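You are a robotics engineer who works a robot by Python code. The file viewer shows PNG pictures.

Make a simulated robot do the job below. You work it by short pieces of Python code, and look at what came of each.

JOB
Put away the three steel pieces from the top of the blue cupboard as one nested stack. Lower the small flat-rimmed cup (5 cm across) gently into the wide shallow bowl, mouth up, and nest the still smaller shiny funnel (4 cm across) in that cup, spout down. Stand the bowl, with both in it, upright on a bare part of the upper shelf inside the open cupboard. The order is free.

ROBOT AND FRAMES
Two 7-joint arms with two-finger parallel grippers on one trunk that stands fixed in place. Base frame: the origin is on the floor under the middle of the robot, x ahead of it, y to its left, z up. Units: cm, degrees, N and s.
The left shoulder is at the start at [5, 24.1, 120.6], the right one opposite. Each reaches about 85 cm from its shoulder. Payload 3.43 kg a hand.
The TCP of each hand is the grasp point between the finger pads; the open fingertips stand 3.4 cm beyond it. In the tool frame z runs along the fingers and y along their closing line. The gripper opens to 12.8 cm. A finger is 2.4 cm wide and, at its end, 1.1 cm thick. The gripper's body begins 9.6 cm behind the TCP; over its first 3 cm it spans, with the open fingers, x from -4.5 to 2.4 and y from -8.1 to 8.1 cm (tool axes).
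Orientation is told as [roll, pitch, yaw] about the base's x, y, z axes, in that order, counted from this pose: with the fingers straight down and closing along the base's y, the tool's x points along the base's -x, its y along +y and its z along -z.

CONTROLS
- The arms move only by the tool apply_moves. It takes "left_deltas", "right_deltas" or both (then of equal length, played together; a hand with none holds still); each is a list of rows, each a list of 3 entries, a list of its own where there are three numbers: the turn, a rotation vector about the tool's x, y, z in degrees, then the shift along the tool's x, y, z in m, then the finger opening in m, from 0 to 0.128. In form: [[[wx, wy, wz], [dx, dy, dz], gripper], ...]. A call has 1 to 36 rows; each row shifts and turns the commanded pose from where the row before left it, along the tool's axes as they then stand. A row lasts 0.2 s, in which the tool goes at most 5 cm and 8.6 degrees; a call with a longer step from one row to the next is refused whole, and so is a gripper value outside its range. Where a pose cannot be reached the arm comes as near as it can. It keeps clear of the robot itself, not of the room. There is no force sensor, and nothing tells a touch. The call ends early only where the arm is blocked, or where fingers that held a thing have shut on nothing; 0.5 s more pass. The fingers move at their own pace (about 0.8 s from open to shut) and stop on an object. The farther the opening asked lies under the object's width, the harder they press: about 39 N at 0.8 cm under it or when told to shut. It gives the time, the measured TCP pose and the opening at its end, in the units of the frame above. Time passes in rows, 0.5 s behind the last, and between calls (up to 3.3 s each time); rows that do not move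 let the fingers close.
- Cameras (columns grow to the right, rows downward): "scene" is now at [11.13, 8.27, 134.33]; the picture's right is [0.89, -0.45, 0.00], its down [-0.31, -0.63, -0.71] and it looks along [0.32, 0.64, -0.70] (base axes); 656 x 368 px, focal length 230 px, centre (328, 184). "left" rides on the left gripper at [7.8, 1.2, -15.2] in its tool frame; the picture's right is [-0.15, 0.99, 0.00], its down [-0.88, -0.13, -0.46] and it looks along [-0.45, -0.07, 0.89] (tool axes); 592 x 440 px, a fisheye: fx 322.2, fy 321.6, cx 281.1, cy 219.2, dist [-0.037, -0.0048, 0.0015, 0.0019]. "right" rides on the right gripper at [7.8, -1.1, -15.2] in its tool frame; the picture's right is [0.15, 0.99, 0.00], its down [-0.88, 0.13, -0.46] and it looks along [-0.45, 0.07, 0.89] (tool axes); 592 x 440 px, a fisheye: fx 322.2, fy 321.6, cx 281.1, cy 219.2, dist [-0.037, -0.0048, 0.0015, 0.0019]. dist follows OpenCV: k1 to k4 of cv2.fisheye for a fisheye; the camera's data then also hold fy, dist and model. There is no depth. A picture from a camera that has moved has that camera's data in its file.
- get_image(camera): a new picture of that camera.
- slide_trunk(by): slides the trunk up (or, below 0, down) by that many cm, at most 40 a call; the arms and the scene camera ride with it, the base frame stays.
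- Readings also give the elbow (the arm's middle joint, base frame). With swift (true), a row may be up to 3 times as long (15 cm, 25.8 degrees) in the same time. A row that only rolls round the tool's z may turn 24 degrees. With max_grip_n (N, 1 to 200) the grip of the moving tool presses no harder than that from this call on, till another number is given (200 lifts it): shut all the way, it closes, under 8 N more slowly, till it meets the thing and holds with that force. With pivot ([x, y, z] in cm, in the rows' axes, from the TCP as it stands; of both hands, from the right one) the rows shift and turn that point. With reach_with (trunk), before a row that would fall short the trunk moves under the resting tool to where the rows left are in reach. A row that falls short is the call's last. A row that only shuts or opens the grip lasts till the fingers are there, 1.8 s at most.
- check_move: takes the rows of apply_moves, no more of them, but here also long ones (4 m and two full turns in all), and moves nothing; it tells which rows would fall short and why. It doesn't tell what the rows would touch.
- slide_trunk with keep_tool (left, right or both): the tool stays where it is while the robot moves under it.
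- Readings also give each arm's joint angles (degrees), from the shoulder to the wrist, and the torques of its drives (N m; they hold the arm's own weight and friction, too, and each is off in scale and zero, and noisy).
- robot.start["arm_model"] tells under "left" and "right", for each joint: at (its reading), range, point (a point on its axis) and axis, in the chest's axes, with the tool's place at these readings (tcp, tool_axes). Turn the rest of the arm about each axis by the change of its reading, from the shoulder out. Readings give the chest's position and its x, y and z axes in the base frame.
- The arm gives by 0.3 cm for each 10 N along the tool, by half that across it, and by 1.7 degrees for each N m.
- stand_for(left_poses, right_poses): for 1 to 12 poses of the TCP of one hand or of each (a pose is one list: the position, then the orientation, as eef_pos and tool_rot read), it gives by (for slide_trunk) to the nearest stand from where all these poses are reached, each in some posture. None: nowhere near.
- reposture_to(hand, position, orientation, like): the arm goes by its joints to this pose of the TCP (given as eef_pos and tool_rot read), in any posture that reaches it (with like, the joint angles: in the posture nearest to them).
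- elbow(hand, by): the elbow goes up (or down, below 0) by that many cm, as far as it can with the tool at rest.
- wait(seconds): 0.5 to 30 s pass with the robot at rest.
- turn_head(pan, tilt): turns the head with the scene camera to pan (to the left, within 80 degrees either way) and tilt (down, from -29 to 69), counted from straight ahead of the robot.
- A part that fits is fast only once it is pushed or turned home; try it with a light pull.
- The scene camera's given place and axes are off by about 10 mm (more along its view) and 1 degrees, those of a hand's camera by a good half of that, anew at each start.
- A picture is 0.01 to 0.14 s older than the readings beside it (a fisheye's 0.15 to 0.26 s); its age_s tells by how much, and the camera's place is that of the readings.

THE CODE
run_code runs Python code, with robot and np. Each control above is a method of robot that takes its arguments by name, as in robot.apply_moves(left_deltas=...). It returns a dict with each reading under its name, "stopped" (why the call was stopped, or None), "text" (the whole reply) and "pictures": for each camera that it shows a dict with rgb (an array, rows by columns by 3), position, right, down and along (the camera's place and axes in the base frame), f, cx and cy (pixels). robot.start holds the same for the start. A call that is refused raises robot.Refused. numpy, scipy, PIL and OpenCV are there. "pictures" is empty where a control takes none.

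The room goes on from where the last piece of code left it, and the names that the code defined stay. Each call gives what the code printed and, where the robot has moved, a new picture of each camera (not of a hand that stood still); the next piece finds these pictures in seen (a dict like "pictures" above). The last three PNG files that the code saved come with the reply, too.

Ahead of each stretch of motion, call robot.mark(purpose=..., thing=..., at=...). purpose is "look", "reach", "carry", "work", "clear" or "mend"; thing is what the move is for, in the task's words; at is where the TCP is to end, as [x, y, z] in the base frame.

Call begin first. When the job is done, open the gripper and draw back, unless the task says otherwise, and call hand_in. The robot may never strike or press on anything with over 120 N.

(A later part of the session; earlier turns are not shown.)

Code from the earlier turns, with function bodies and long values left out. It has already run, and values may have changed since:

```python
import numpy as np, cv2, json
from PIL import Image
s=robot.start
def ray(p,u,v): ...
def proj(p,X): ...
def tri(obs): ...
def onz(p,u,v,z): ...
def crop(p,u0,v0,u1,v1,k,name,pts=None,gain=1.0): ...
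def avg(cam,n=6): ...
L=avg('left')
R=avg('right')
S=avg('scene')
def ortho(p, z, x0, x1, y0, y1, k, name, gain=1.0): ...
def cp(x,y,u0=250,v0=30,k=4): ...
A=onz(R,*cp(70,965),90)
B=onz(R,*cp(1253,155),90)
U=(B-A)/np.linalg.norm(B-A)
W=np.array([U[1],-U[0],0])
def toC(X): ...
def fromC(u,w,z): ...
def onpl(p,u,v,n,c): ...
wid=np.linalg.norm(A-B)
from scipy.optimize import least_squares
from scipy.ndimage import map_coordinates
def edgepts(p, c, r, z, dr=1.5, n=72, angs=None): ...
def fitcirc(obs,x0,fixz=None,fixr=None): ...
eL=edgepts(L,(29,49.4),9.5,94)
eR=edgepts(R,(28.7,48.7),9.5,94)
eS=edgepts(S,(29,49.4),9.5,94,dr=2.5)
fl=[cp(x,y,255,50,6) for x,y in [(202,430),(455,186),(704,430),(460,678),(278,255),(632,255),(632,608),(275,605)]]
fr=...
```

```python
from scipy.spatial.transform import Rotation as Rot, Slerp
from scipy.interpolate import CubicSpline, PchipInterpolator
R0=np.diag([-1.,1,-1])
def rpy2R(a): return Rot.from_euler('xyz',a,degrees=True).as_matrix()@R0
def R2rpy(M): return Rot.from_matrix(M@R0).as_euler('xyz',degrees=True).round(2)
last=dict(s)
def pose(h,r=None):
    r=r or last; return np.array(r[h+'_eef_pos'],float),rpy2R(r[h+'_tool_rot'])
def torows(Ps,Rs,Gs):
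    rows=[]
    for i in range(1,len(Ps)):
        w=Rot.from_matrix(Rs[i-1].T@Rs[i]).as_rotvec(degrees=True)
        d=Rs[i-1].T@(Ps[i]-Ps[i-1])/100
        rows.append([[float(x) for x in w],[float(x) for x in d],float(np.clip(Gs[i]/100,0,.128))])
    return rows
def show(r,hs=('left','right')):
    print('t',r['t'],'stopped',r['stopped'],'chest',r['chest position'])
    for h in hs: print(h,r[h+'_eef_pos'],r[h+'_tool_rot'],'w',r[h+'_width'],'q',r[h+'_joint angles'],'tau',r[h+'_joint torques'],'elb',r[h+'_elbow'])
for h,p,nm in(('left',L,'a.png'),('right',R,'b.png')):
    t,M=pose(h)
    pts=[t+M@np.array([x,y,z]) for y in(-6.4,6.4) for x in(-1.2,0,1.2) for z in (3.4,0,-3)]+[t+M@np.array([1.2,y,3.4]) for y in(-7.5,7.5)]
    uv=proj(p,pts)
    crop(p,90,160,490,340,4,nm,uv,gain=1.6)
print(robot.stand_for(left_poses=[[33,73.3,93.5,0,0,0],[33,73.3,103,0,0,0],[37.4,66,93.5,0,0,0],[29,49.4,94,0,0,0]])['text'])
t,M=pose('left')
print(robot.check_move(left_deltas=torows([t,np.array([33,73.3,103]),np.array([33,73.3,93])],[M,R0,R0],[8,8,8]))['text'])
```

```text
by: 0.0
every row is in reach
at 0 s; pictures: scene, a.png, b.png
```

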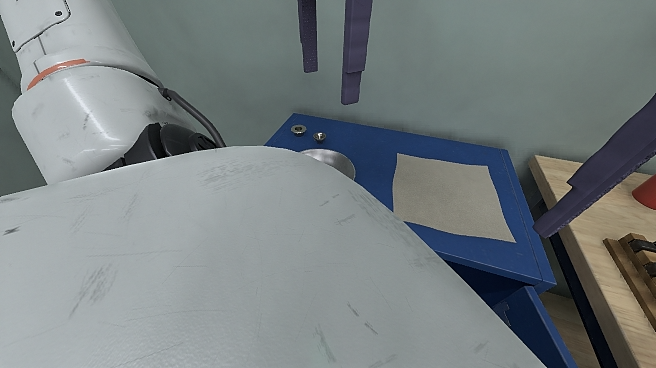

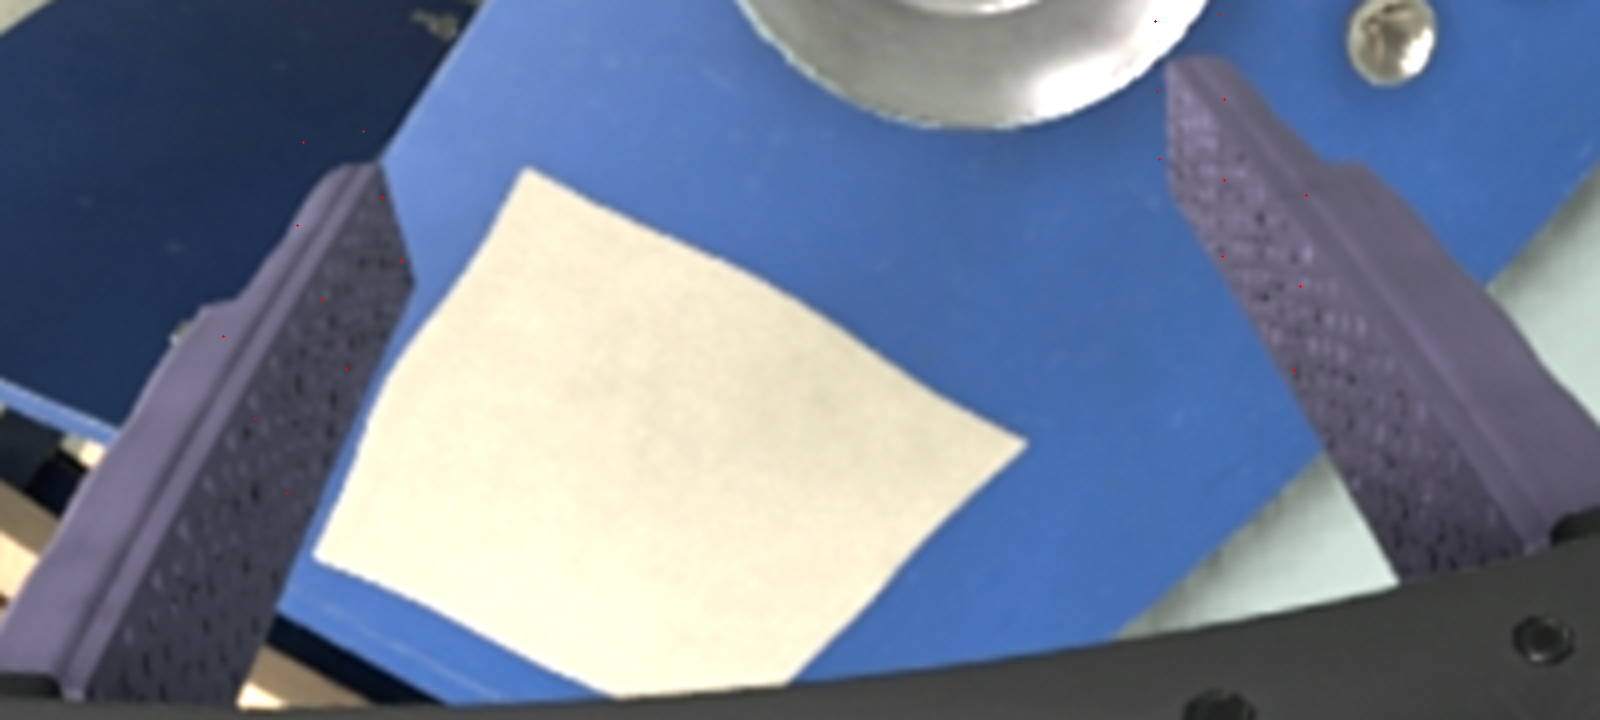

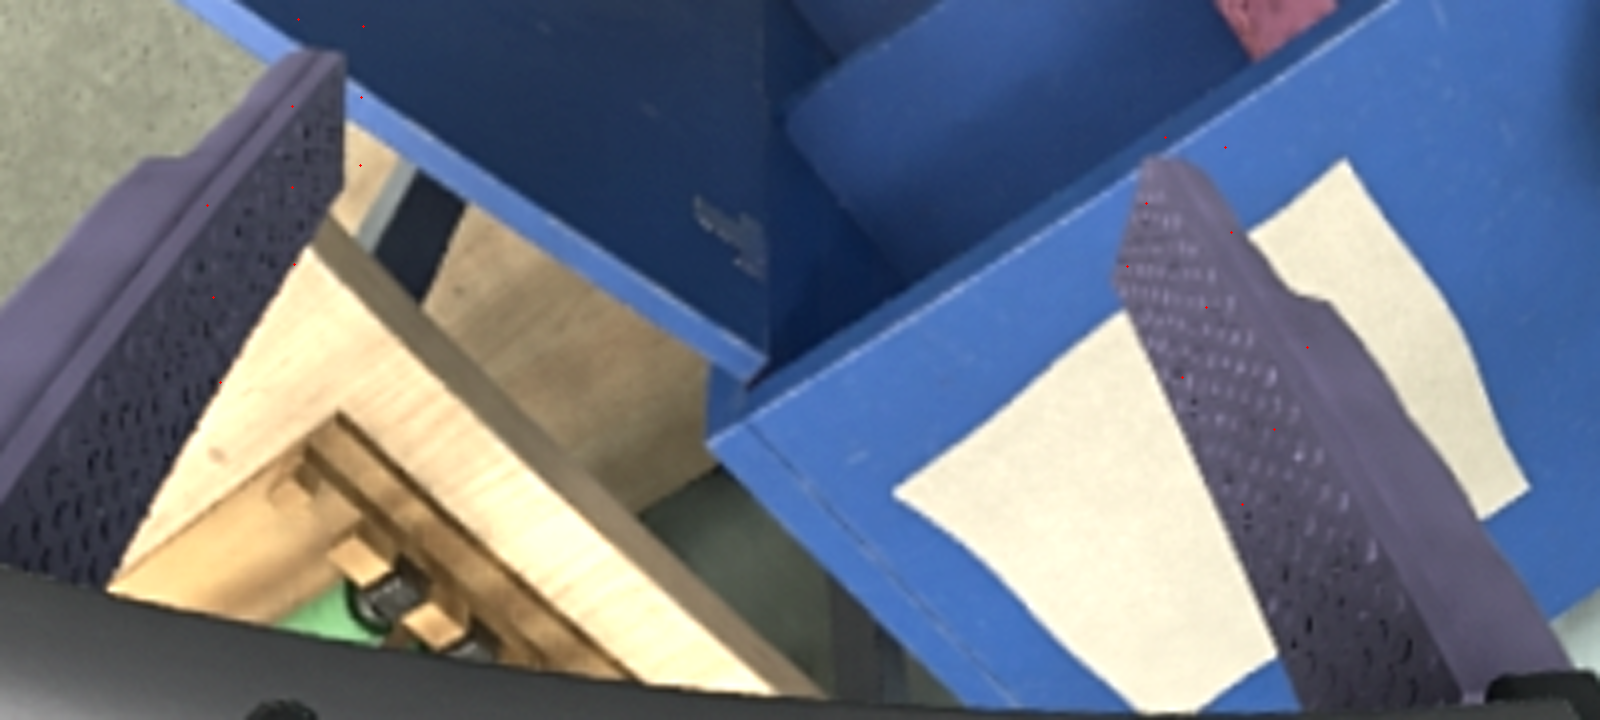

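```python
def ease(n,ramp=0.35):
    # progress 0..1 over n rows with smooth speed ramps
    t=np.linspace(0,1,2001); v=np.ones_like(t)
    m=t<ramp; v[m]=.5-.5*np.cos(np.pi*t[m]/ramp)
    m=t>1-ramp; v[m]=.5-.5*np.cos(np.pi*(1-t[m])/ramp)
    c=np.r_[0,np.cumsum((v[1:]+v[:-1])/2)];c/=c[-1]
    return np.interp(np.linspace(0,1,n+1),t,c)
def dense(way,blend=3.0):
    # way: list of (pos,R,g); corners are rounded
    P=np.array([w[0] for w in way],float);Rs=Rot.from_matrix([w[1] for w in way]);G=np.array([w[2] for w in way],float)
    seg=[max(np.hypot(np.linalg.norm(P[i+1]-P[i]),0.4*np.degrees((Rs[i].inv()*Rs[i+1]).magnitude())),0.05) for i in range(len(P)-1)]
    sN=np.r_[0,np.cumsum(seg)];N=1500;ss=np.linspace(0,sN[-1],N)
    Q=Slerp(sN,Rs)(ss).as_quat()
    for i in range(1,N):
        if Q[i]@Q[i-1]<0:Q[i]*=-1
    X=np.c_[np.array([np.interp(ss,sN,P[:,k]) for k in range(3)]).T,Q,np.interp(ss,sN,G)]
    h=int(min(blend/(ss[1]-ss[0]),N//3))
    if h>1 and len(P)>2:
        Xp=np.r_[2*X[0]-X[h:0:-1],X,2*X[-1]-X[-2:-h-2:-1]]
        k=np.hanning(2*h+1);k/=k.sum()
        X=np.array([np.convolve(Xp[:,j],k,'valid') for j in range(8)]).T
    return X,sN[-1]
def path(way,n,blend=3.0,ramp=.35):
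    X,Ln=dense(way,blend);e=ease(n,ramp)*(len(X)-1)
    Y=np.array([np.interp(e,np.arange(len(X)),X[:,j]) for j in range(8)]).T
    return Y[:,:3],Rot.from_quat(Y[:,3:7]).as_matrix(),Y[:,7]
gcmd={'left':12.8,'right':12.8}
def plan(h,way,n,blend=3.0,ramp=.35):
    t,M=pose(h)
    rows=torows(*path([(t,M,gcmd[h])]+list(way),n,blend,ramp))
    print(h,'max step',round(max(np.linalg.norm(r[1]) for r in rows)*100,2),'cm',round(max(np.linalg.norm(r[0]) for r in rows),2),'deg')
    return rows
def run(left=None,right=None,**kw):
    global last
    a={}
    if left is not None:a['left_deltas']=left
    if right is not None:a['right_deltas']=right
    r=robot.apply_moves(**a,**kw);last=r
    if left is not None:gcmd['left']=left[-1][2]*100
    if right is not None:gcmd['right']=right[-1][2]*100
    show(r,[h for h,x in(('left',left),('right',right)) if x is not None]);return r
def snap(cam,n=5):
    p=avg(cam,n)
    if cam!='scene': p['tcp'],p['M']=pose(cam);p['w']=last[cam+'_width']
    return p
for h,p in(('left',L),('right',R)): p['tcp'],p['M']=pose(h);p['w']=12.8
robot.mark(purpose='reach',thing='small flat-rimmed cup',at=[33.1,73.5,101])
r=run(left=plan('left',[([32.5,70,108],R0,8),([33.1,73.5,101],R0,7.5)],16,blend=6))
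print(r['text'])
L1=snap('left')
Image.fromarray(L1['rgb']).resize((1184,880),Image.LANCZOS).save('a.png')
```

```text
left max step 3.81 cm 0.01 deg
t 3.5 stopped None chest [-0.09, 0.0, 120.56]
left [33.03, 73.61, 101.2] [-0.3, -0.3, 0.0] w 7.49 q [-26.2, 104.1, 8.5, 49.7, 111.8, -84.6, -37.1] tau [7.19, 15.12, 3.98, -1.9, 0.0, 0.12, 0.02] elb [10.28, 54.1, 126.61]
t: 3.5
left_eef_pos: [33.03, 73.61, 101.2]
left_tool_rot: [-0.3, -0.3, 0.0]
left_width: 7.49
left_joint angles: [-26.2, 104.1, 8.5, 49.7, 111.8, -84.6, -37.1]
left_joint torques: [7.19, 15.12, 3.98, -1.9, 0.0, 0.12, 0.02]
left_elbow: [10.28, 54.1, 126.61]
right_eef_pos: [30.38, 2.83, 122.52]
right_tool_rot: [0.0, 0.1, 0.0]
right_width: 12.81
right_joint angles: [128.3, 8.2, -82.2, 92.9, 129.0, -99.3, 90.7]
right_joint torques: [9.69, 2.07, 4.51, -4.04, -0.06, 0.02, 0.14]
right_elbow: [28.9, -26.62, 139.93]
left joints allow a turn about the tool's z of: [130.0, -220.0]
trunk travel left (down, up): [-37.7, 2.4]
chest position: [-0.09, 0.0, 120.56]
chest axes: [[1.0, 0.0, 0.0], [0.0, 1.0, 0.0], [0.0, 0.0, 1.0]]
head pan, tilt: [63.5, 44.6]
at 4 s; pictures: scene, left, a.png
```

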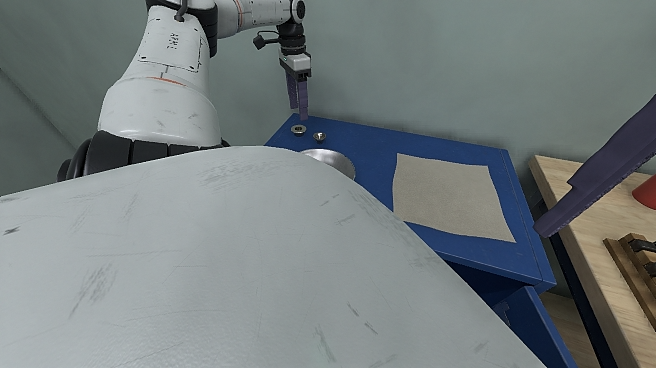

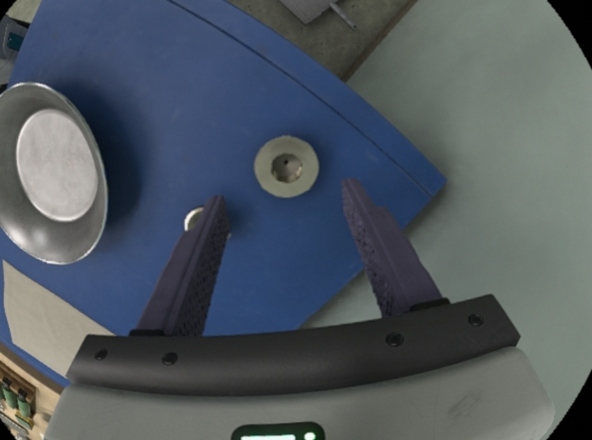

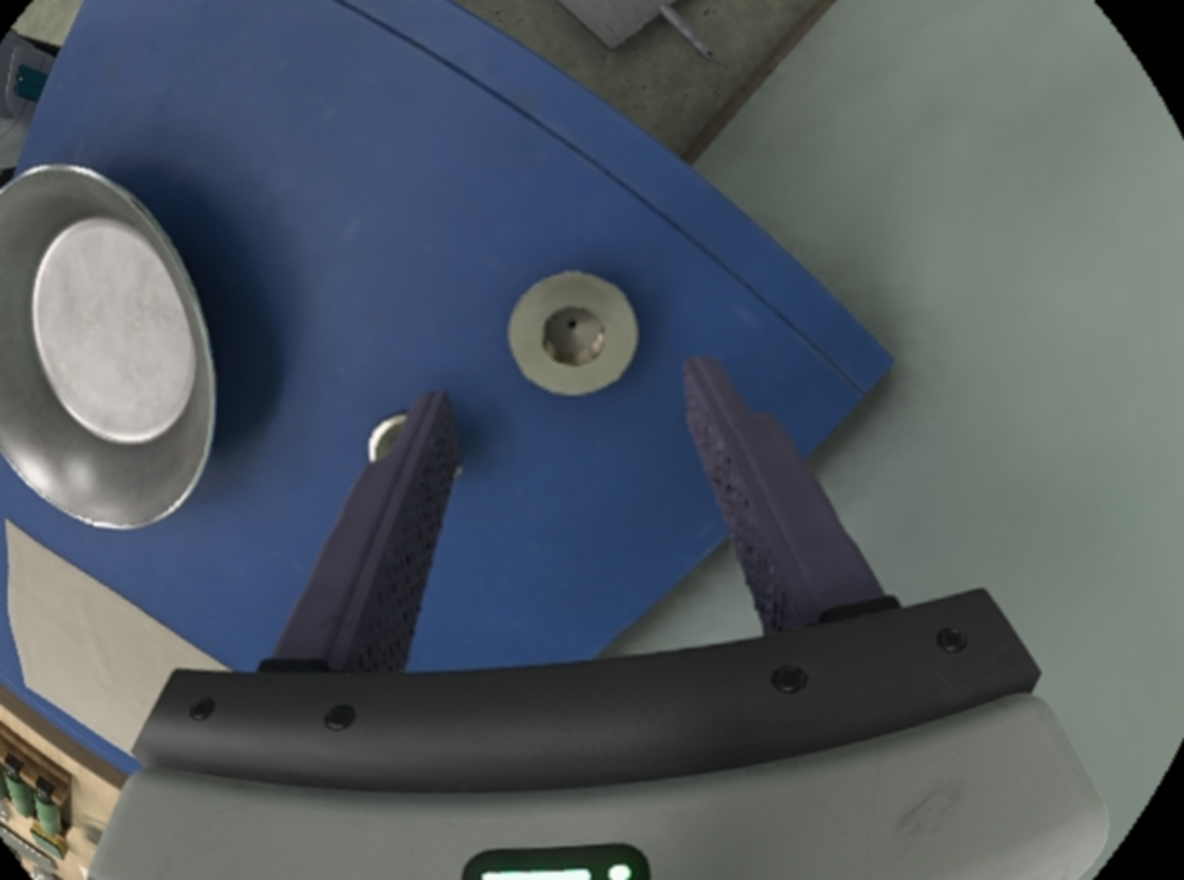

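```python
crop(L1,170,120,470,260,5,'a.png',gain=1.5)
crop(L1,0,70,130,280,5,'b.png',gain=1.2)
S1=snap('scene')
crop(S1,270,85,360,160,12,'c.png',gain=1.5)
```

```text
at 4 s; pictures: a.png, b.png, c.png
```

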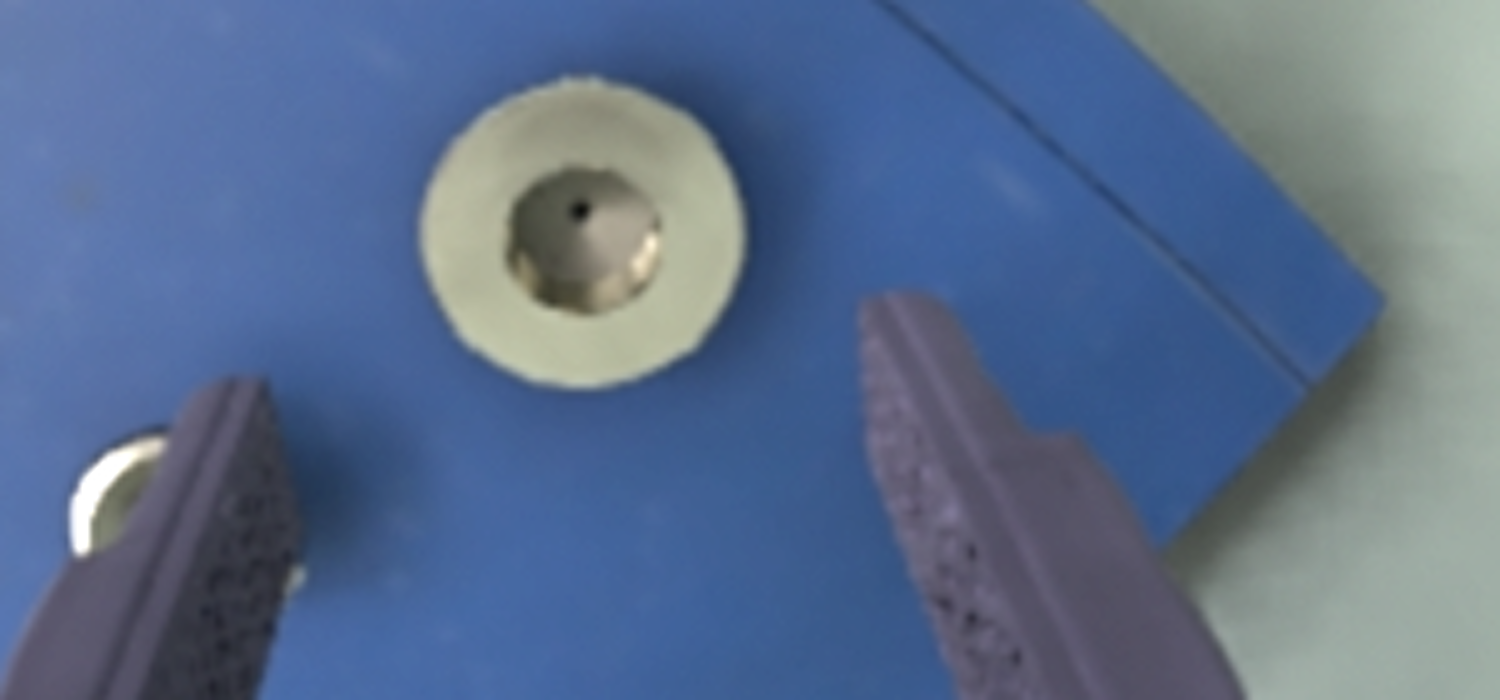

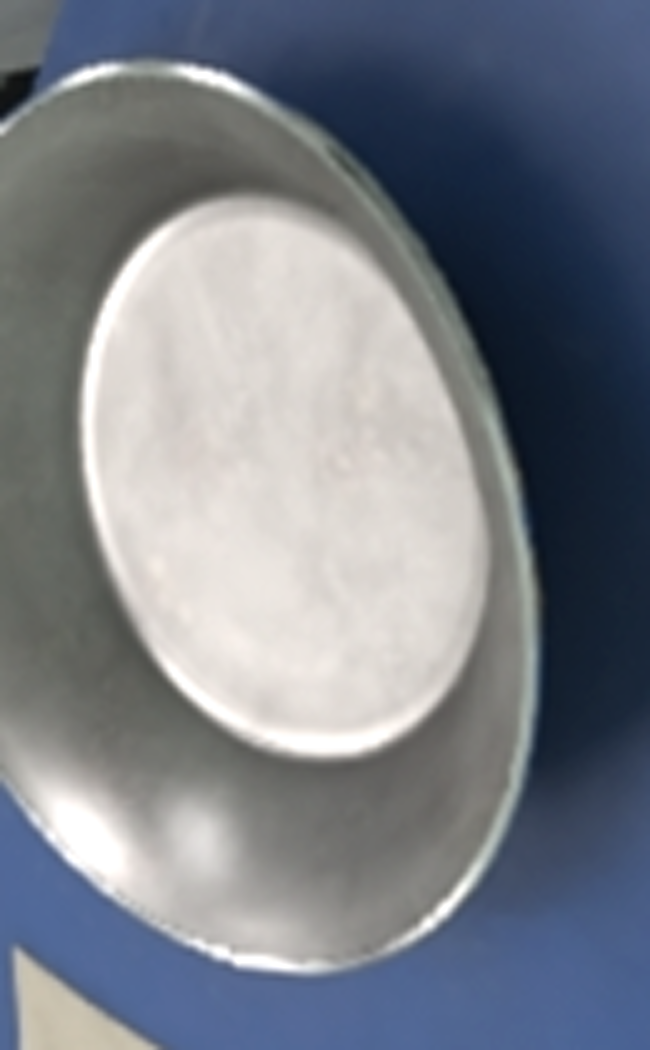

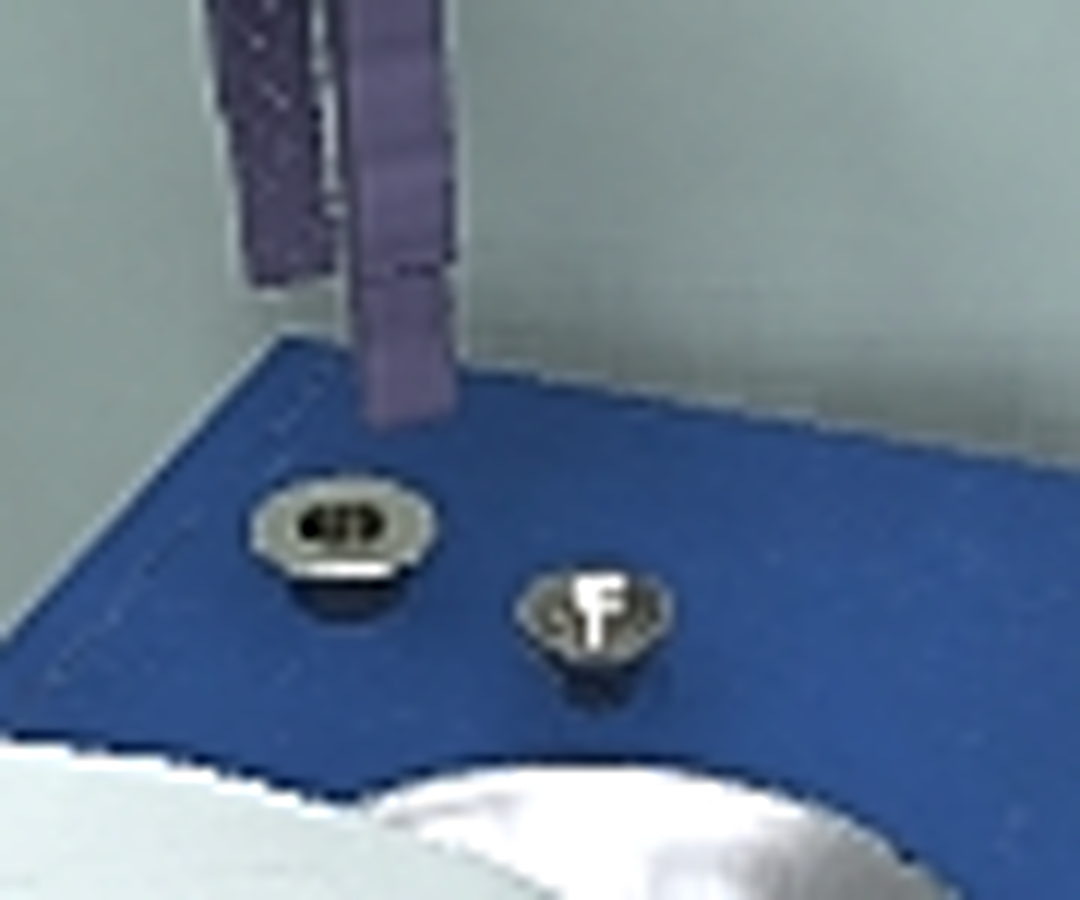

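```python
def corr(p,c):
    Rm=np.c_[p['right'],p['down'],p['along']]
    q=dict(p);q['position']=np.array(p['position'])+Rm@c[:3]
    R2=Rm@Rot.from_rotvec(np.radians(c[3:])).as_matrix()
    q['right'],q['down'],q['along']=R2.T;return q
for p in(L,L1):p['cam']='left'
R['cam']='right';S['cam']='scene';S1['cam']='scene'
def circres(p,pts,c):
    a=np.linspace(0,2*np.pi,361);uv=proj(p,np.c_[c[0]+c[3]*np.cos(a),c[1]+c[3]*np.sin(a),np.full(361,c[2])])
    pts=np.array(pts);d=pts[:,None]-uv[None,:-1];i=np.argmin((d**2).sum(2),1)
    t=uv[i+1]-uv[i];t/=np.linalg.norm(t,axis=1)[:,None];e=pts-uv[i]
    return t[:,0]*e[:,1]-t[:,1]*e[:,0]
circ={ 'rim':([29,49.4,93,9.85],[(L,eL),(R,eR),(L1,[cp(x,y,0,70,5) for x,y in[(30,103),(80,71),(140,60),(220,72),(300,122),(400,238),(480,385),(525,520),(542,640),(525,790),(480,893),(400,956),(310,973),(200,951),(100,892),(30,815)]]),(S,eS)]),
 'floor':([29,49.4,89.3,6.5],[(L,fl),(R,fr),(L1,[cp(x,y,0,70,5) for x,y in[(245,195),(160,225),(100,310),(82,420),(100,550),(160,665),(240,735),(330,757),(420,722),(475,635),(488,540),(460,400),(400,280),(330,215)]])]),
 'cup':([33,73.5,92,2.6],[(L,edgepts(L,(32.87,72.9),2.55,93,dr=1.0)),(L1,edgepts(L1,onz(L1,286.3,166.5,92),2.6,92,dr=.7)),(R,[cp(x,y,480,110,8) for x,y in[(785,692),(806,725),(795,790),(765,838),(735,856),(708,825),(712,770),(745,712)]]),(S1,[cp(x,y,270,85,12) for x,y in[(252,528),(440,525),(345,478),(345,578),(280,492),(410,490)]])]),
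 'fun':([37.5,66,92,2.1],[(L,edgepts(L,(37.18,65.7),2.05,93,dr=1.0)),(L1,[cp(x,y,170,120,5) for x,y in[(160,436),(120,447),(88,474),(72,510),(78,550),(303,575)]]),(R,[cp(x,y,480,110,8) for x,y in[(617,813),(639,840),(630,890),(605,930),(577,947),(553,915),(558,865),(585,827)]]),(S1,[cp(x,y,270,85,12) for x,y in[(518,612),(675,608),(597,568),(597,660)]])]),
}
tablepts={'corner':[(L,526,154),(L1,*cp(1386,297,170,120,5)),(S1,*cp(280,335,270,85,12))],
 'c1':[(L,*cp(526,167,90,160,4)),(R,*cp(706,679))],
 'c2':[(L,*cp(1030,443,90,160,4)),(R,*cp(890,1007)),(S,397,153),(L1,*cp(14,944,0,70,5))],
 'c3':[(L,*cp(312,555,90,160,4)),(R,*cp(252,1013)),(S,515.5,242.5)],
 'A':[(R,*cp(70,965)),(S,556,284)]}
fing=[(L,(1,-1),cp(380,160,90,160,4)),(L,(-1,-1),cp(416,284,90,160,4)),(L,(1,1),cp(1166,59,90,160,4)),(L,(-1,1),cp(1168,192,90,160,4)),
 (L1,(1,-1),cp(266,375,170,120,5)),(L1,(-1,-1),cp(305,535,170,120,5)),(L1,(1,1),cp(860,298,170,120,5)),(L1,(-1,1),cp(868,465,170,120,5)),
 (R,(1,-1),cp(346,55,90,160,4)),(R,(-1,-1),cp(344,190,90,160,4)),(R,(1,1),cp(1146,158,90,160,4)),(R,(-1,1),cp(1112,283,90,160,4))]
known=[(S1,L1['tcp']+L1['M']@[0,-3.75-1.0,3.4],cp(410,425,270,85,12)),(S1,L1['tcp']+L1['M']@[0,3.75,3.4],cp(293,282,270,85,12)),
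       (S,L['tcp']+L['M']@[0,-7.4,3.4],(349.5,103.8)),(S,L['tcp']+L['M']@[0,6.4,3.4],(310.5,71.7))]
cams=['left','right','scene']
def BA():
    global C,zt,CI,TP
    x0=np.r_[np.zeros(18),89.3,1.15,np.concatenate([v[0] for v in circ.values()]),np.concatenate([tri(v)[0][:2] for v in tablepts.values()])]
    def un(x):
        C={c:x[6*i:6*i+6] for i,c in enumerate(cams)};n=20+4*len(circ)
        return C,x[18],x[19],dict(zip(circ,x[20:n].reshape(-1,4))),dict(zip(tablepts,x[n:].reshape(-1,2)))
    def f(x,v=False):
        C,zt,hw,CI,TP=un(x);res={}
        res['prior']=np.concatenate([C[c]/(np.array([.4,.4,.4,.45,.45,.45])*(1.8 if c=='scene' else 1)) for c in cams])
        for k,(c0,obs) in circ.items():
            for j,(p,pts) in enumerate(obs):
                res[f'{k}{j}']=circres(corr(p,C[p['cam']]),pts,CI[k])/.6*np.sqrt(min(1,6/len(pts)))
        for k,obs in tablepts.items():
            res[k]=np.concatenate([(proj(corr(p,C[p['cam']]),[*TP[k],zt+(.1 if k[0]=='c' and len(k)==2 else 0)])[0]-(u,w))/.9 for p,u,w in obs])
        res['fing']=np.concatenate([(proj(corr(p,C[p['cam']]),p['tcp']+p['M']@[sx*hw,sy*p['w']/2,3.4])[0]-uv)/.9 for p,(sx,sy),uv in fing])
        res['known']=np.concatenate([(proj(corr(p,C[p['cam']]),X)[0]-uv)/.9 for p,X,uv in known])
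        if v: print({k:round(float(np.sqrt(np.mean(r**2))),2) for k,r in res.items()})
        return np.concatenate(list(res.values()))
    r=least_squares(f,x0,loss='soft_l1',f_scale=1.5,diff_step=None);f(r.x,True)
    C,zt,hw,CI,TP=un(r.x)
    sd=np.sqrt(np.diag(np.linalg.inv(r.jac.T@r.jac)))
    print({k:v.round(2) for k,v in C.items()},'zt',round(zt,2),'+-',round(sd[18],2),'hw',round(hw,2))
    for k in CI:print(k,CI[k].round(2),un(sd)[3][k].round(2))
    print({k:v.round(1) for k,v in TP.items()})
BA()
```

```text
{'prior': 0.71, 'rim0': 0.18, 'rim1': 0.18, 'rim2': 0.67, 'rim3': 0.47, 'floor0': 0.5, 'floor1': 0.8, 'floor2': 0.76, 'cup0': 0.12, 'cup1': 0.15, 'cup2': 0.38, 'cup3': 0.44, 'fun0': 0.15, 'fun1': 0.52, 'fun2': 0.34, 'fun3': 0.31, 'corner': 0.77, 'c1': 0.36, 'c2': 62.72, 'c3': 0.39, 'A': 0.28, 'fing': 0.61, 'known': 0.81}
{'left': array([-0.18, -0.61, -0.38, -0.39,  0.02, -0.21]), 'right': array([ 0.29, -0.34, -0.04,  0.05, -0.04,  0.61]), 'scene': array([-0.04,  0.29,  0.48, -0.76,  0.11,  0.03])} zt 89.81 +- 0.23 hw 1.17
rim [28.64 49.25 93.76  9.75] [0.08 0.06 0.09 0.02]
floor [28.6  49.29 89.91  6.44] [0.09 0.07 0.1  0.03]
cup [32.73 73.79 91.56  2.63] [0.06 0.04 0.14 0.02]
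fun [37.07 66.15 92.04  2.12] [0.07 0.05 0.12 0.02]
{'corner': array([36.2, 89. ]), 'c1': array([39. , 30.2]), 'c2': array([55.4, 49.3]), 'c3': array([58.8, 13.4]), 'A': array([57.2,  4.4])}
at 4 s; pictures: none, as the robot has not moved
```

```python
o=tablepts['c2'].pop();tablepts['c1'].append(o)
BA()
def cc(p): return corr(p,C[p['cam']])
def cpts(c,n=40):
    a=np.linspace(0,2*np.pi,n,endpoint=False);return np.c_[c[0]+c[3]*np.cos(a),c[1]+c[3]*np.sin(a),np.full(n,c[2])]
pts=np.r_[cpts(CI['cup']),cpts(CI['fun']),cpts([*CI['cup'][:2],zt,1.4],20),cpts([*CI['fun'][:2],zt,.8],20)]
crop(S1,270,100,345,160,14,'a.png',proj(cc(S1),pts),gain=1.8)
crop(R,535,185,592,240,16,'b.png',proj(cc(R),pts),gain=1.8)
hole=[cp(x,y,170,120,5) for x,y in[(505,240),(663,240),(583,165),(585,316),(528,187),(640,190),(640,293),(528,292)]]
print(fitcirc([(cc(L1),hole)],CI['cup'],CI['cup'][2]))
o,d=ray(cc(L1),*cp(580,209,170,120,5));print('cup floor centre',o+d*(CI['cup'][0]-o[0])/d[0])
```

```text
{'prior': 0.72, 'rim0': 0.17, 'rim1': 0.16, 'rim2': 0.65, 'rim3': 0.47, 'floor0': 0.5, 'floor1': 0.84, 'floor2': 0.79, 'cup0': 0.13, 'cup1': 0.15, 'cup2': 0.41, 'cup3': 0.42, 'fun0': 0.14, 'fun1': 0.51, 'fun2': 0.33, 'fun3': 0.27, 'corner': 0.47, 'c1': 0.19, 'c2': 0.34, 'c3': 0.26, 'A': 0.36, 'fing': 0.6, 'known': 0.73}
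{'left': array([-0.22, -0.63, -0.37, -0.43,  0.11, -0.21]), 'right': array([ 0.28, -0.4 , -0.06, -0.11, -0.02,  0.57]), 'scene': array([-0.05,  0.35,  0.52, -0.68,  0.13, -0.04])} zt 89.52 +- 0.17 hw 1.17
rim [28.67 49.28 93.75  9.75] [0.08 0.06 0.09 0.02]
floor [28.63 49.33 89.9   6.44] [0.09 0.07 0.1  0.03]
cup [32.72 73.8  91.62  2.63] [0.06 0.04 0.14 0.02]
fun [37.06 66.18 92.08  2.12] [0.07 0.05 0.12 0.02]
{'corner': array([36.3, 89.2]), 'c1': array([39.1, 30.3]), 'c2': array([56.3, 50.3]), 'c3': array([59.1, 13.4]), 'A': array([57.6,  4.5])}
(array([32.77, 73.81, 91.62,  1.28]), 0.013)
cup floor centre [32.72050639 73.77603335 90.00217018]
at 4 s; pictures: a.png, b.png
```

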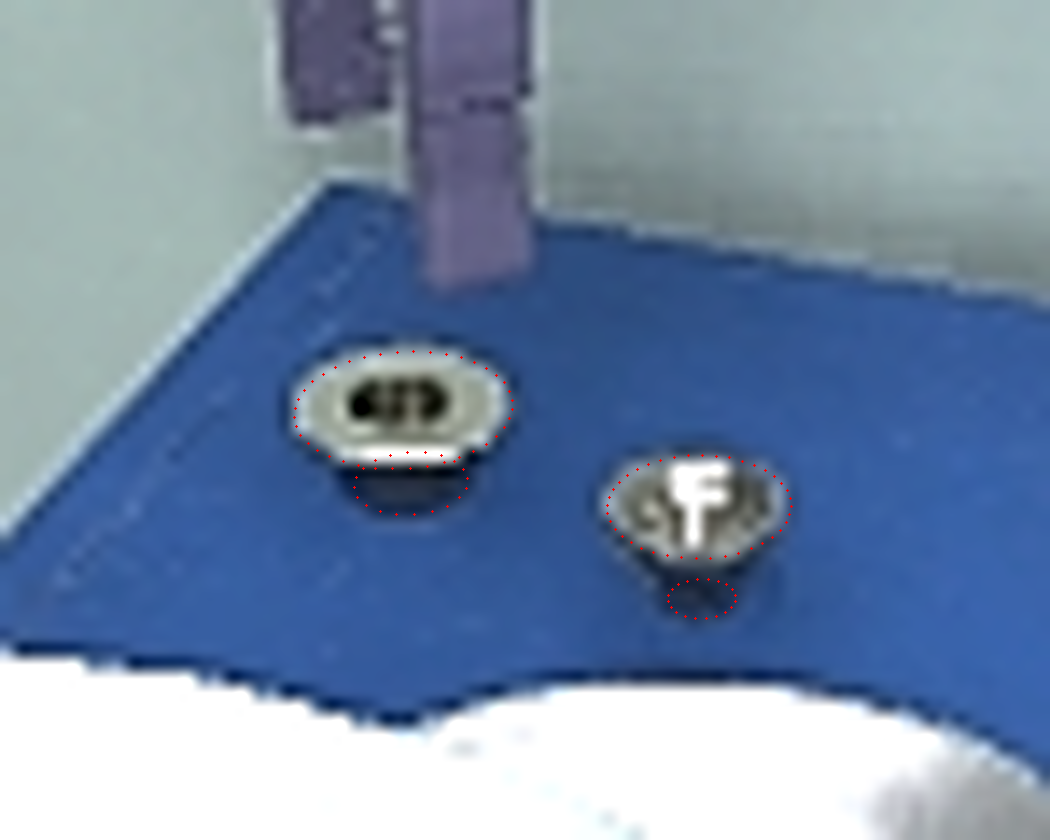

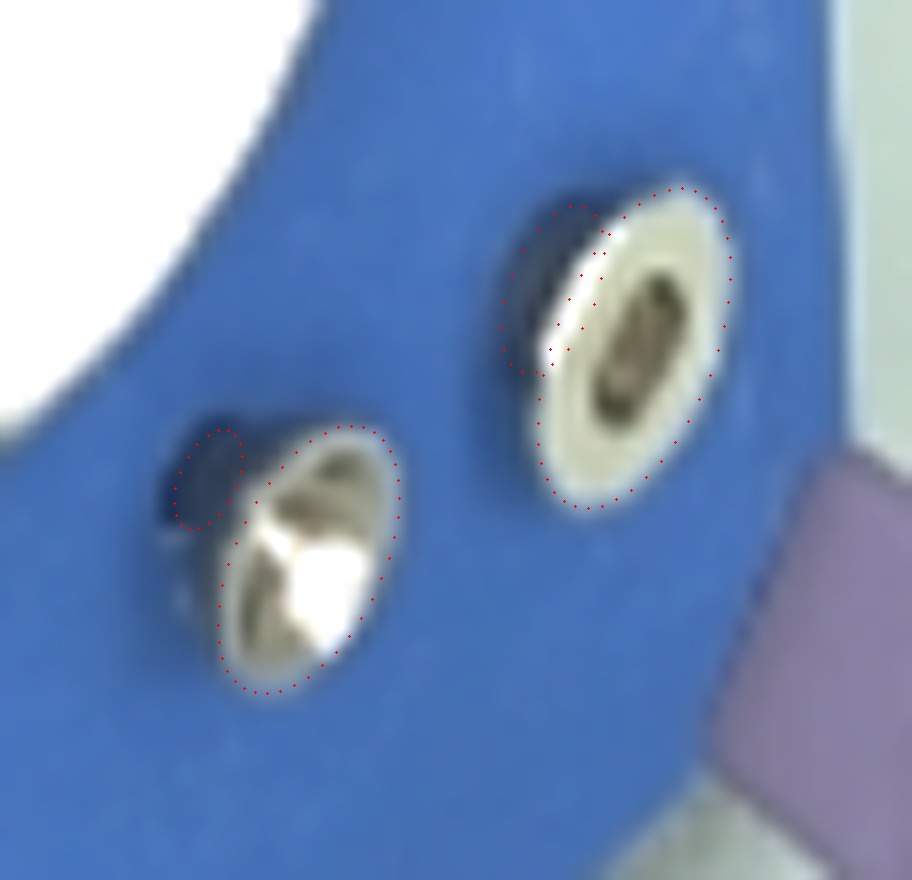

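```python
robot.mark(purpose='reach',thing='small flat-rimmed cup',at=[32.72,73.8,93.6])
r=run(left=plan('left',[([32.72,73.8,93.6],R0,7.0)],7,ramp=.45))
L2=snap('left');L2['cam']='left'
e=edgepts(cc(L2),CI['cup'],2.63,91.62,dr=.5)
print(len(e),fitcirc([(cc(L2),e)],CI['cup'],91.62),fitcirc([(cc(L2),e)],CI['cup'],None,2.63))
crop(L2,170,130,410,290,5,'a.png',proj(cc(L2),np.r_[cpts(CI['cup']),cpts(CI['fun'])]),gain=1.4)
```

```text
left max step 1.98 cm 0.11 deg
t 5.5 stopped None chest [-0.09, 0.0, 120.56]
left [32.9, 73.57, 93.57] [0.4, 0.2, 0.1] w 6.91 q [-40.6, 102.1, 11.9, 50.7, 116.2, -74.0, -37.3] tau [6.12, 13.08, 3.86, -2.73, 0.08, 0.04, -0.01] elb [11.04, 54.26, 124.73]
Traceback (most recent call last):
  File "code11", line 6, in <module>
    print(len(e),fitcirc([(cc(L2),e)],CI['cup'],91.62),fitcirc([(cc(L2),e)],CI['cup'],None,2.63))
                 ~~~~~~~^^^^^^^^^^^^^^^^^^^^^^^^^^^^^^
  File "code5", line 27, in fitcirc
    r=least_squares(f,x0,loss='soft_l1',f_scale=.1);return r.x.round(2),round(float(np.std(r.fun)),3)
  File "code5", line 25, in f
    X=O+D*((z-O[:,2])/D[:,2])[:,None]
              ~^^^^^
IndexError: too many indices for array: array is 1-dimensional, but 2 were indexed
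at 6 s; pictures: scene, left
```

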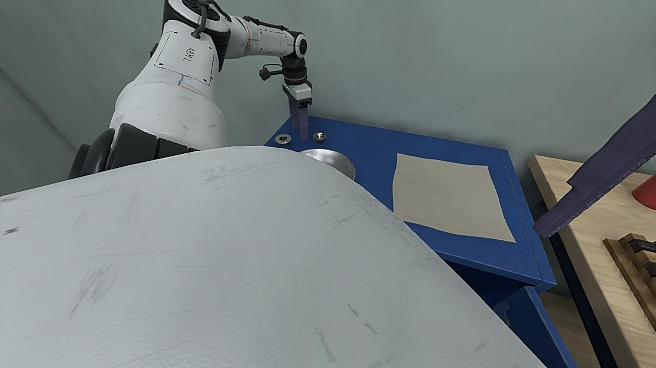

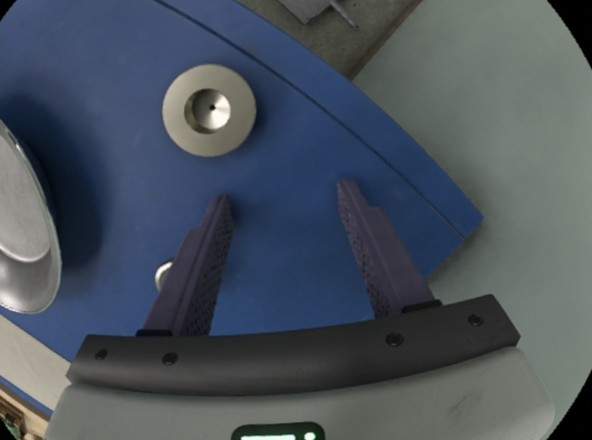

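```python
L2b=snap('left');L2b['cam']='left'
for p in (L2,L2b):
    c0=onz(cc(p),209,110,91.62)
    e=edgepts(cc(p),c0,2.63,91.62,dr=.5)
    print(len(e),fitcirc([(cc(p),e)],[*c0,2.63],91.62),fitcirc([(cc(p),e)],[*c0,2.63],None,2.63))
cup2=fitcirc([(cc(p),e)],[*c0,2.63],91.62)[0];e2=e
crop(L2,130,40,410,310,4,'a.png',proj(cc(L2),np.r_[cpts(cup2),cpts(CI['cup']),cpts(CI['fun'])]),gain=1.4)
S2=snap('scene');S2['cam']='scene'
crop(S2,255,95,360,165,11,'b.png',proj(cc(S2),np.r_[cpts(cup2),cpts(CI['fun']),cpts(CI['rim'])]),gain=1.6)
print(last['text'])
```

```text
65 (array([25.96, 70.39, 91.62,  2.61]), 0.015) (array([25.97, 70.36, 91.5 ,  2.63]), 0.015)
64 (array([25.96, 70.39, 91.62,  2.61]), 0.014) (array([25.97, 70.36, 91.49,  2.63]), 0.014)
t: 5.5
left_eef_pos: [32.9, 73.57, 93.57]
left_tool_rot: [0.4, 0.2, 0.1]
left_width: 6.91
left_joint angles: [-40.6, 102.1, 11.9, 50.7, 116.2, -74.0, -37.3]
left_joint torques: [6.12, 13.08, 3.86, -2.73, 0.08, 0.04, -0.01]
left_elbow: [11.04, 54.26, 124.73]
right_eef_pos: [30.39, 2.84, 122.52]
right_tool_rot: [0.0, 0.1, 0.0]
right_width: 12.81
right_joint angles: [128.2, 8.2, -82.2, 92.9, 129.1, -99.3, 90.7]
right_joint torques: [9.82, 2.3, 4.4, -4.01, -0.07, 0.04, 0.13]
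right_elbow: [29.07, -26.55, 140.09]
left joints allow a turn about the tool's z of: [130.0, -220.0]
trunk travel left (down, up): [-37.7, 2.4]
chest position: [-0.09, 0.0, 120.56]
chest axes: [[1.0, 0.0, 0.0], [0.0, 1.0, 0.0], [0.0, 0.0, 1.0]]
head pan, tilt: [63.5, 44.6]
at 6 s; pictures: a.png, b.png
```

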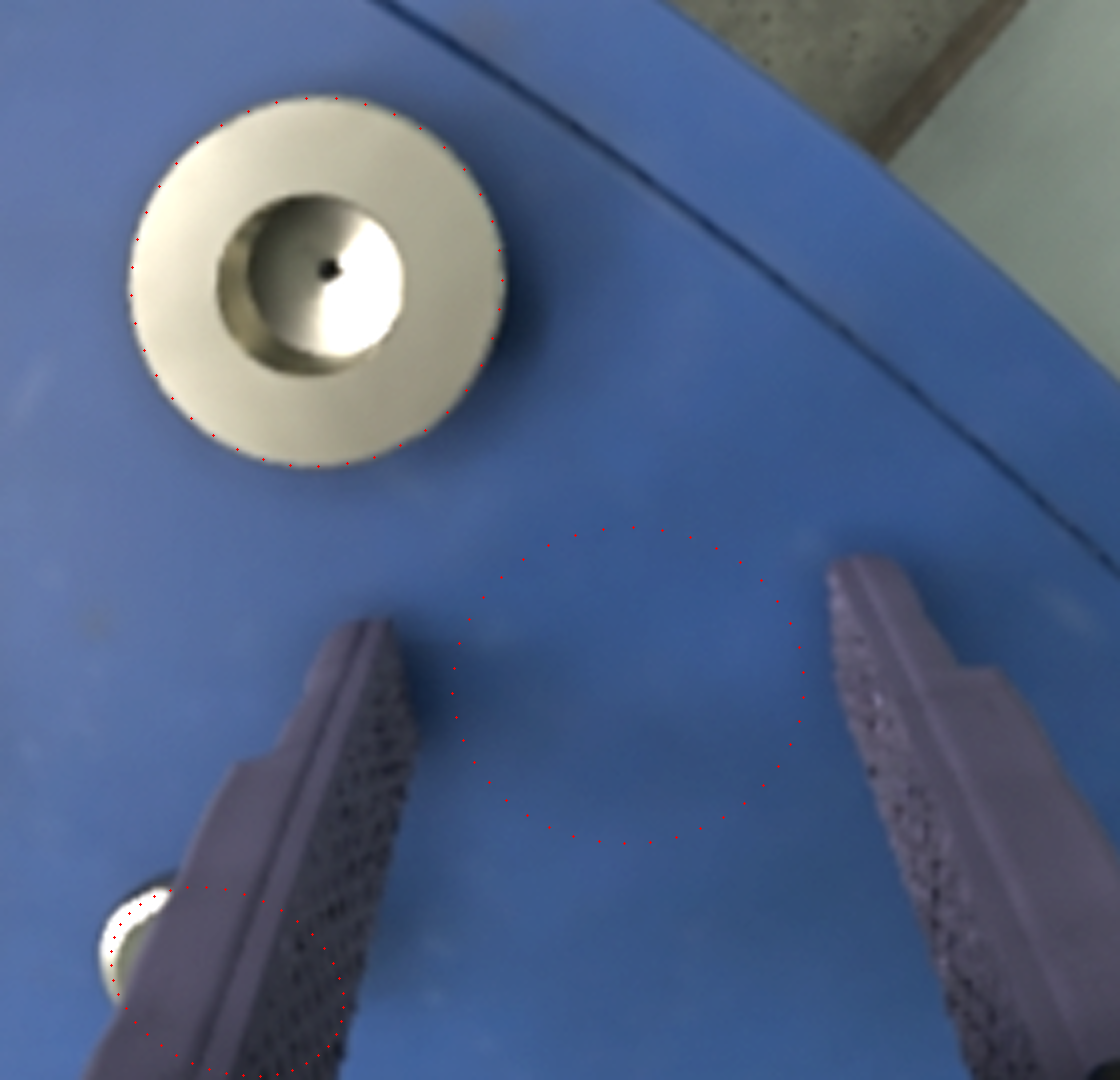

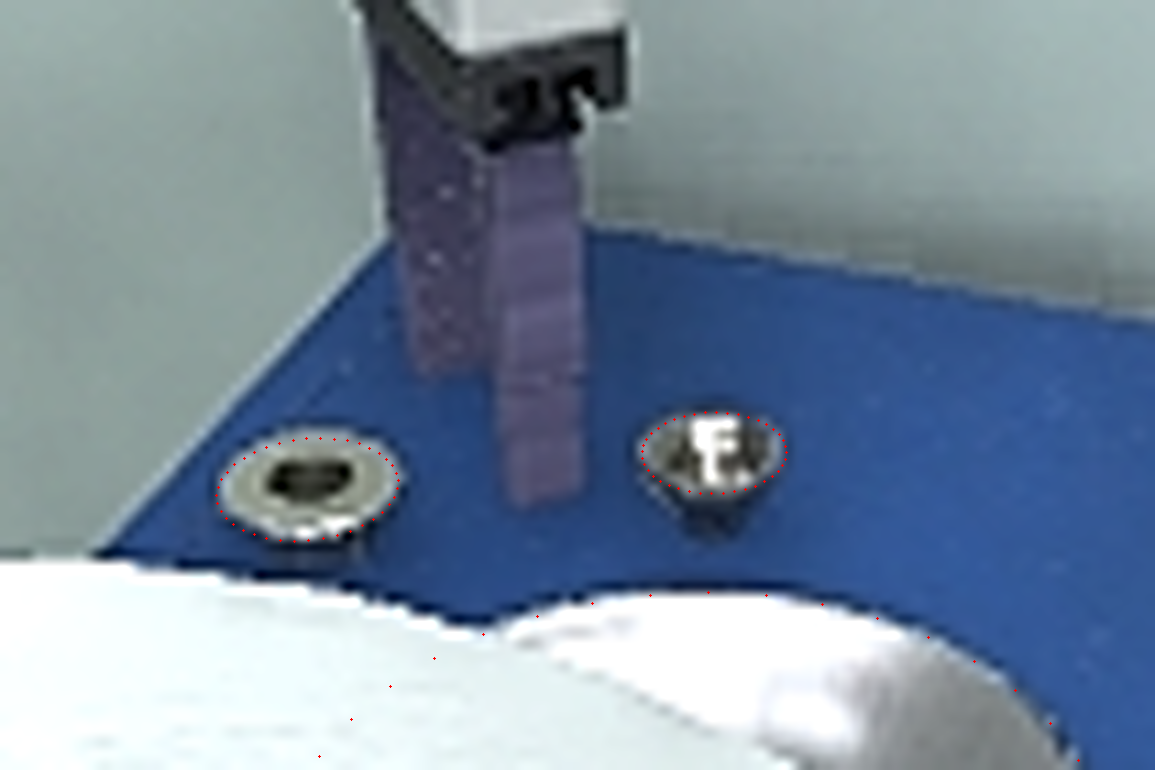

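```python
# track the commanded pose, as the rows continue from it
def integ(t,M,rows):
    t=t.copy();M=M.copy()
    for w,d,g in rows: t=t+M@np.array(d)*100;M=M@Rot.from_rotvec(w,degrees=True).as_matrix()
    return t,M
cmd={'right':pose('right',s)}
rows_prev=torows(*path([(L1['tcp'],L1['M'],7.5),([32.72,73.8,93.6],R0,7.0)],7,3,.45))
cmd['left']=integ(np.array([33.1,73.5,101.]),R0,rows_prev);print(cmd['left'][0],R2rpy(cmd['left'][1]))
def plan(h,way,n,blend=3.0,ramp=.35,frm=None):
    t,M,g=frm or (*cmd[h],gcmd[h])
    rows=torows(*path([(t,M,g)]+list(way),n,blend,ramp))
    print(h,'max step',round(max(np.linalg.norm(r[1]) for r in rows)*100,2),'cm',round(max(np.linalg.norm(r[0]) for r in rows),2),'deg')
    return rows
_run=run
def run(left=None,right=None,**kw):
    r=_run(left,right,**kw)
    for h,x in(('left',left),('right',right)):
        if x is not None:
            cmd[h]=integ(*cmd[h],x) if not r['stopped'] else pose(h)
            print(' cmd',cmd[h][0].round(2),R2rpy(cmd[h][1]))
    return r
_snap=snap
def snap(cam,n=5):
    p=_snap(cam,n);p['cam']=cam;return p
robot.mark(purpose='mend',thing='small flat-rimmed cup',at=[25.96,70.39,93.5])
r=run(left=plan('left',[([30.3,70.5,95.0],R0,7.8),([25.96,70.39,93.45],R0,7.8)],9,blend=2.5,ramp=.4))
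L3=snap('left')
crop(L3,170,130,410,290,5,'a.png',proj(cc(L3),np.r_[cpts(cup2),cpts(CI['fun'])]),gain=1.4)
```

```text
[32.75021092 73.72978168 93.40282632] [0.3 0.3 0. ]
left max step 1.6 cm 0.15 deg
t 7.8 stopped None chest [0.04, -0.03, 120.44]
left [25.99, 70.33, 93.55] [0.1, 0.0, 0.0] w 7.8 q [-23.9, 67.9, 47.5, 74.9, 63.9, -104.4, -31.8] tau [3.37, 14.54, 4.75, 2.8, 0.0, 0.02, 0.05] elb [2.39, 53.38, 110.8]
 cmd [25.96 70.39 93.45] [-0.  0.  0.]
at 8 s; pictures: scene, left, a.png
```

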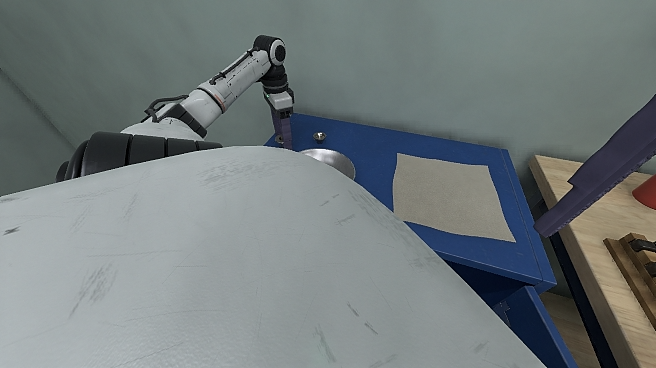

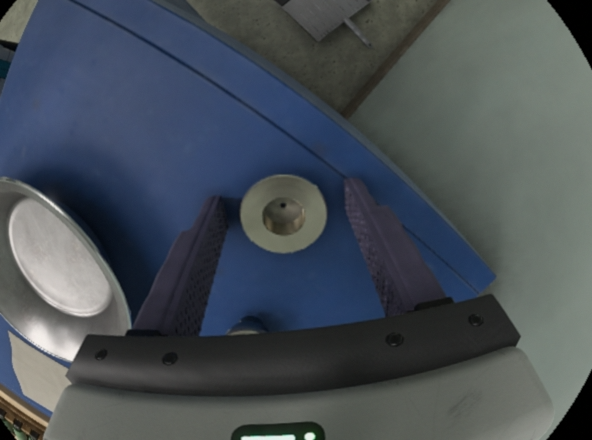

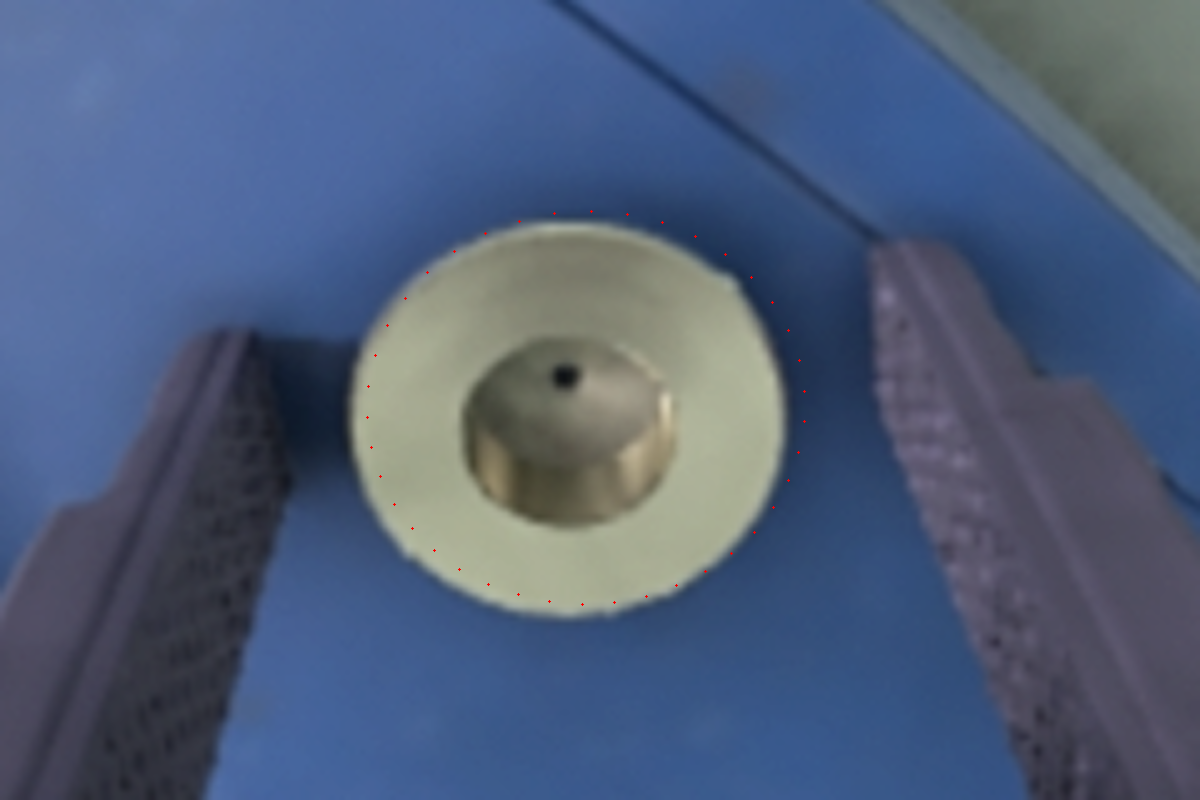

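```python
robot.mark(purpose='reach',thing='small flat-rimmed cup',at=[25.96,70.39,93.5])
Z=lambda g:[[0,0,0],[0,0,0],g/100]
r=run(left=[Z(0)],max_grip_n=7.5)
L4=snap('left')
def intool(p,X): return p['M'].T@(np.array(X[:3])-p['tcp'])
c0=onz(cc(L4),286,213,91.6)
e=edgepts(cc(L4),c0,2.63,91.6,dr=.4)
f=fitcirc([(cc(L4),e)],[*c0,2.63],None,2.62);print(len(e),f,intool(L4,f[0]))
crop(L4,170,130,410,290,5,'a.png',e,gain=1.4)
```

```text
t 10.8 stopped None chest [0.04, -0.03, 120.44]
left [25.99, 70.38, 93.62] [0.2, 0.1, 0.0] w 5.04 q [-23.9, 68.0, 47.6, 74.9, 63.9, -104.5, -31.7] tau [3.62, 14.42, 4.8, 2.51, 0.02, 0.01, 0.02] elb [2.31, 53.44, 110.68]
 cmd [25.96 70.39 93.45] [-0.  0.  0.]
45 (array([26.03, 70.33, 91.74,  2.62]), 0.011) [-0.04328116 -0.05656187  1.87974134]
at 11 s; pictures: scene, left, a.png
```

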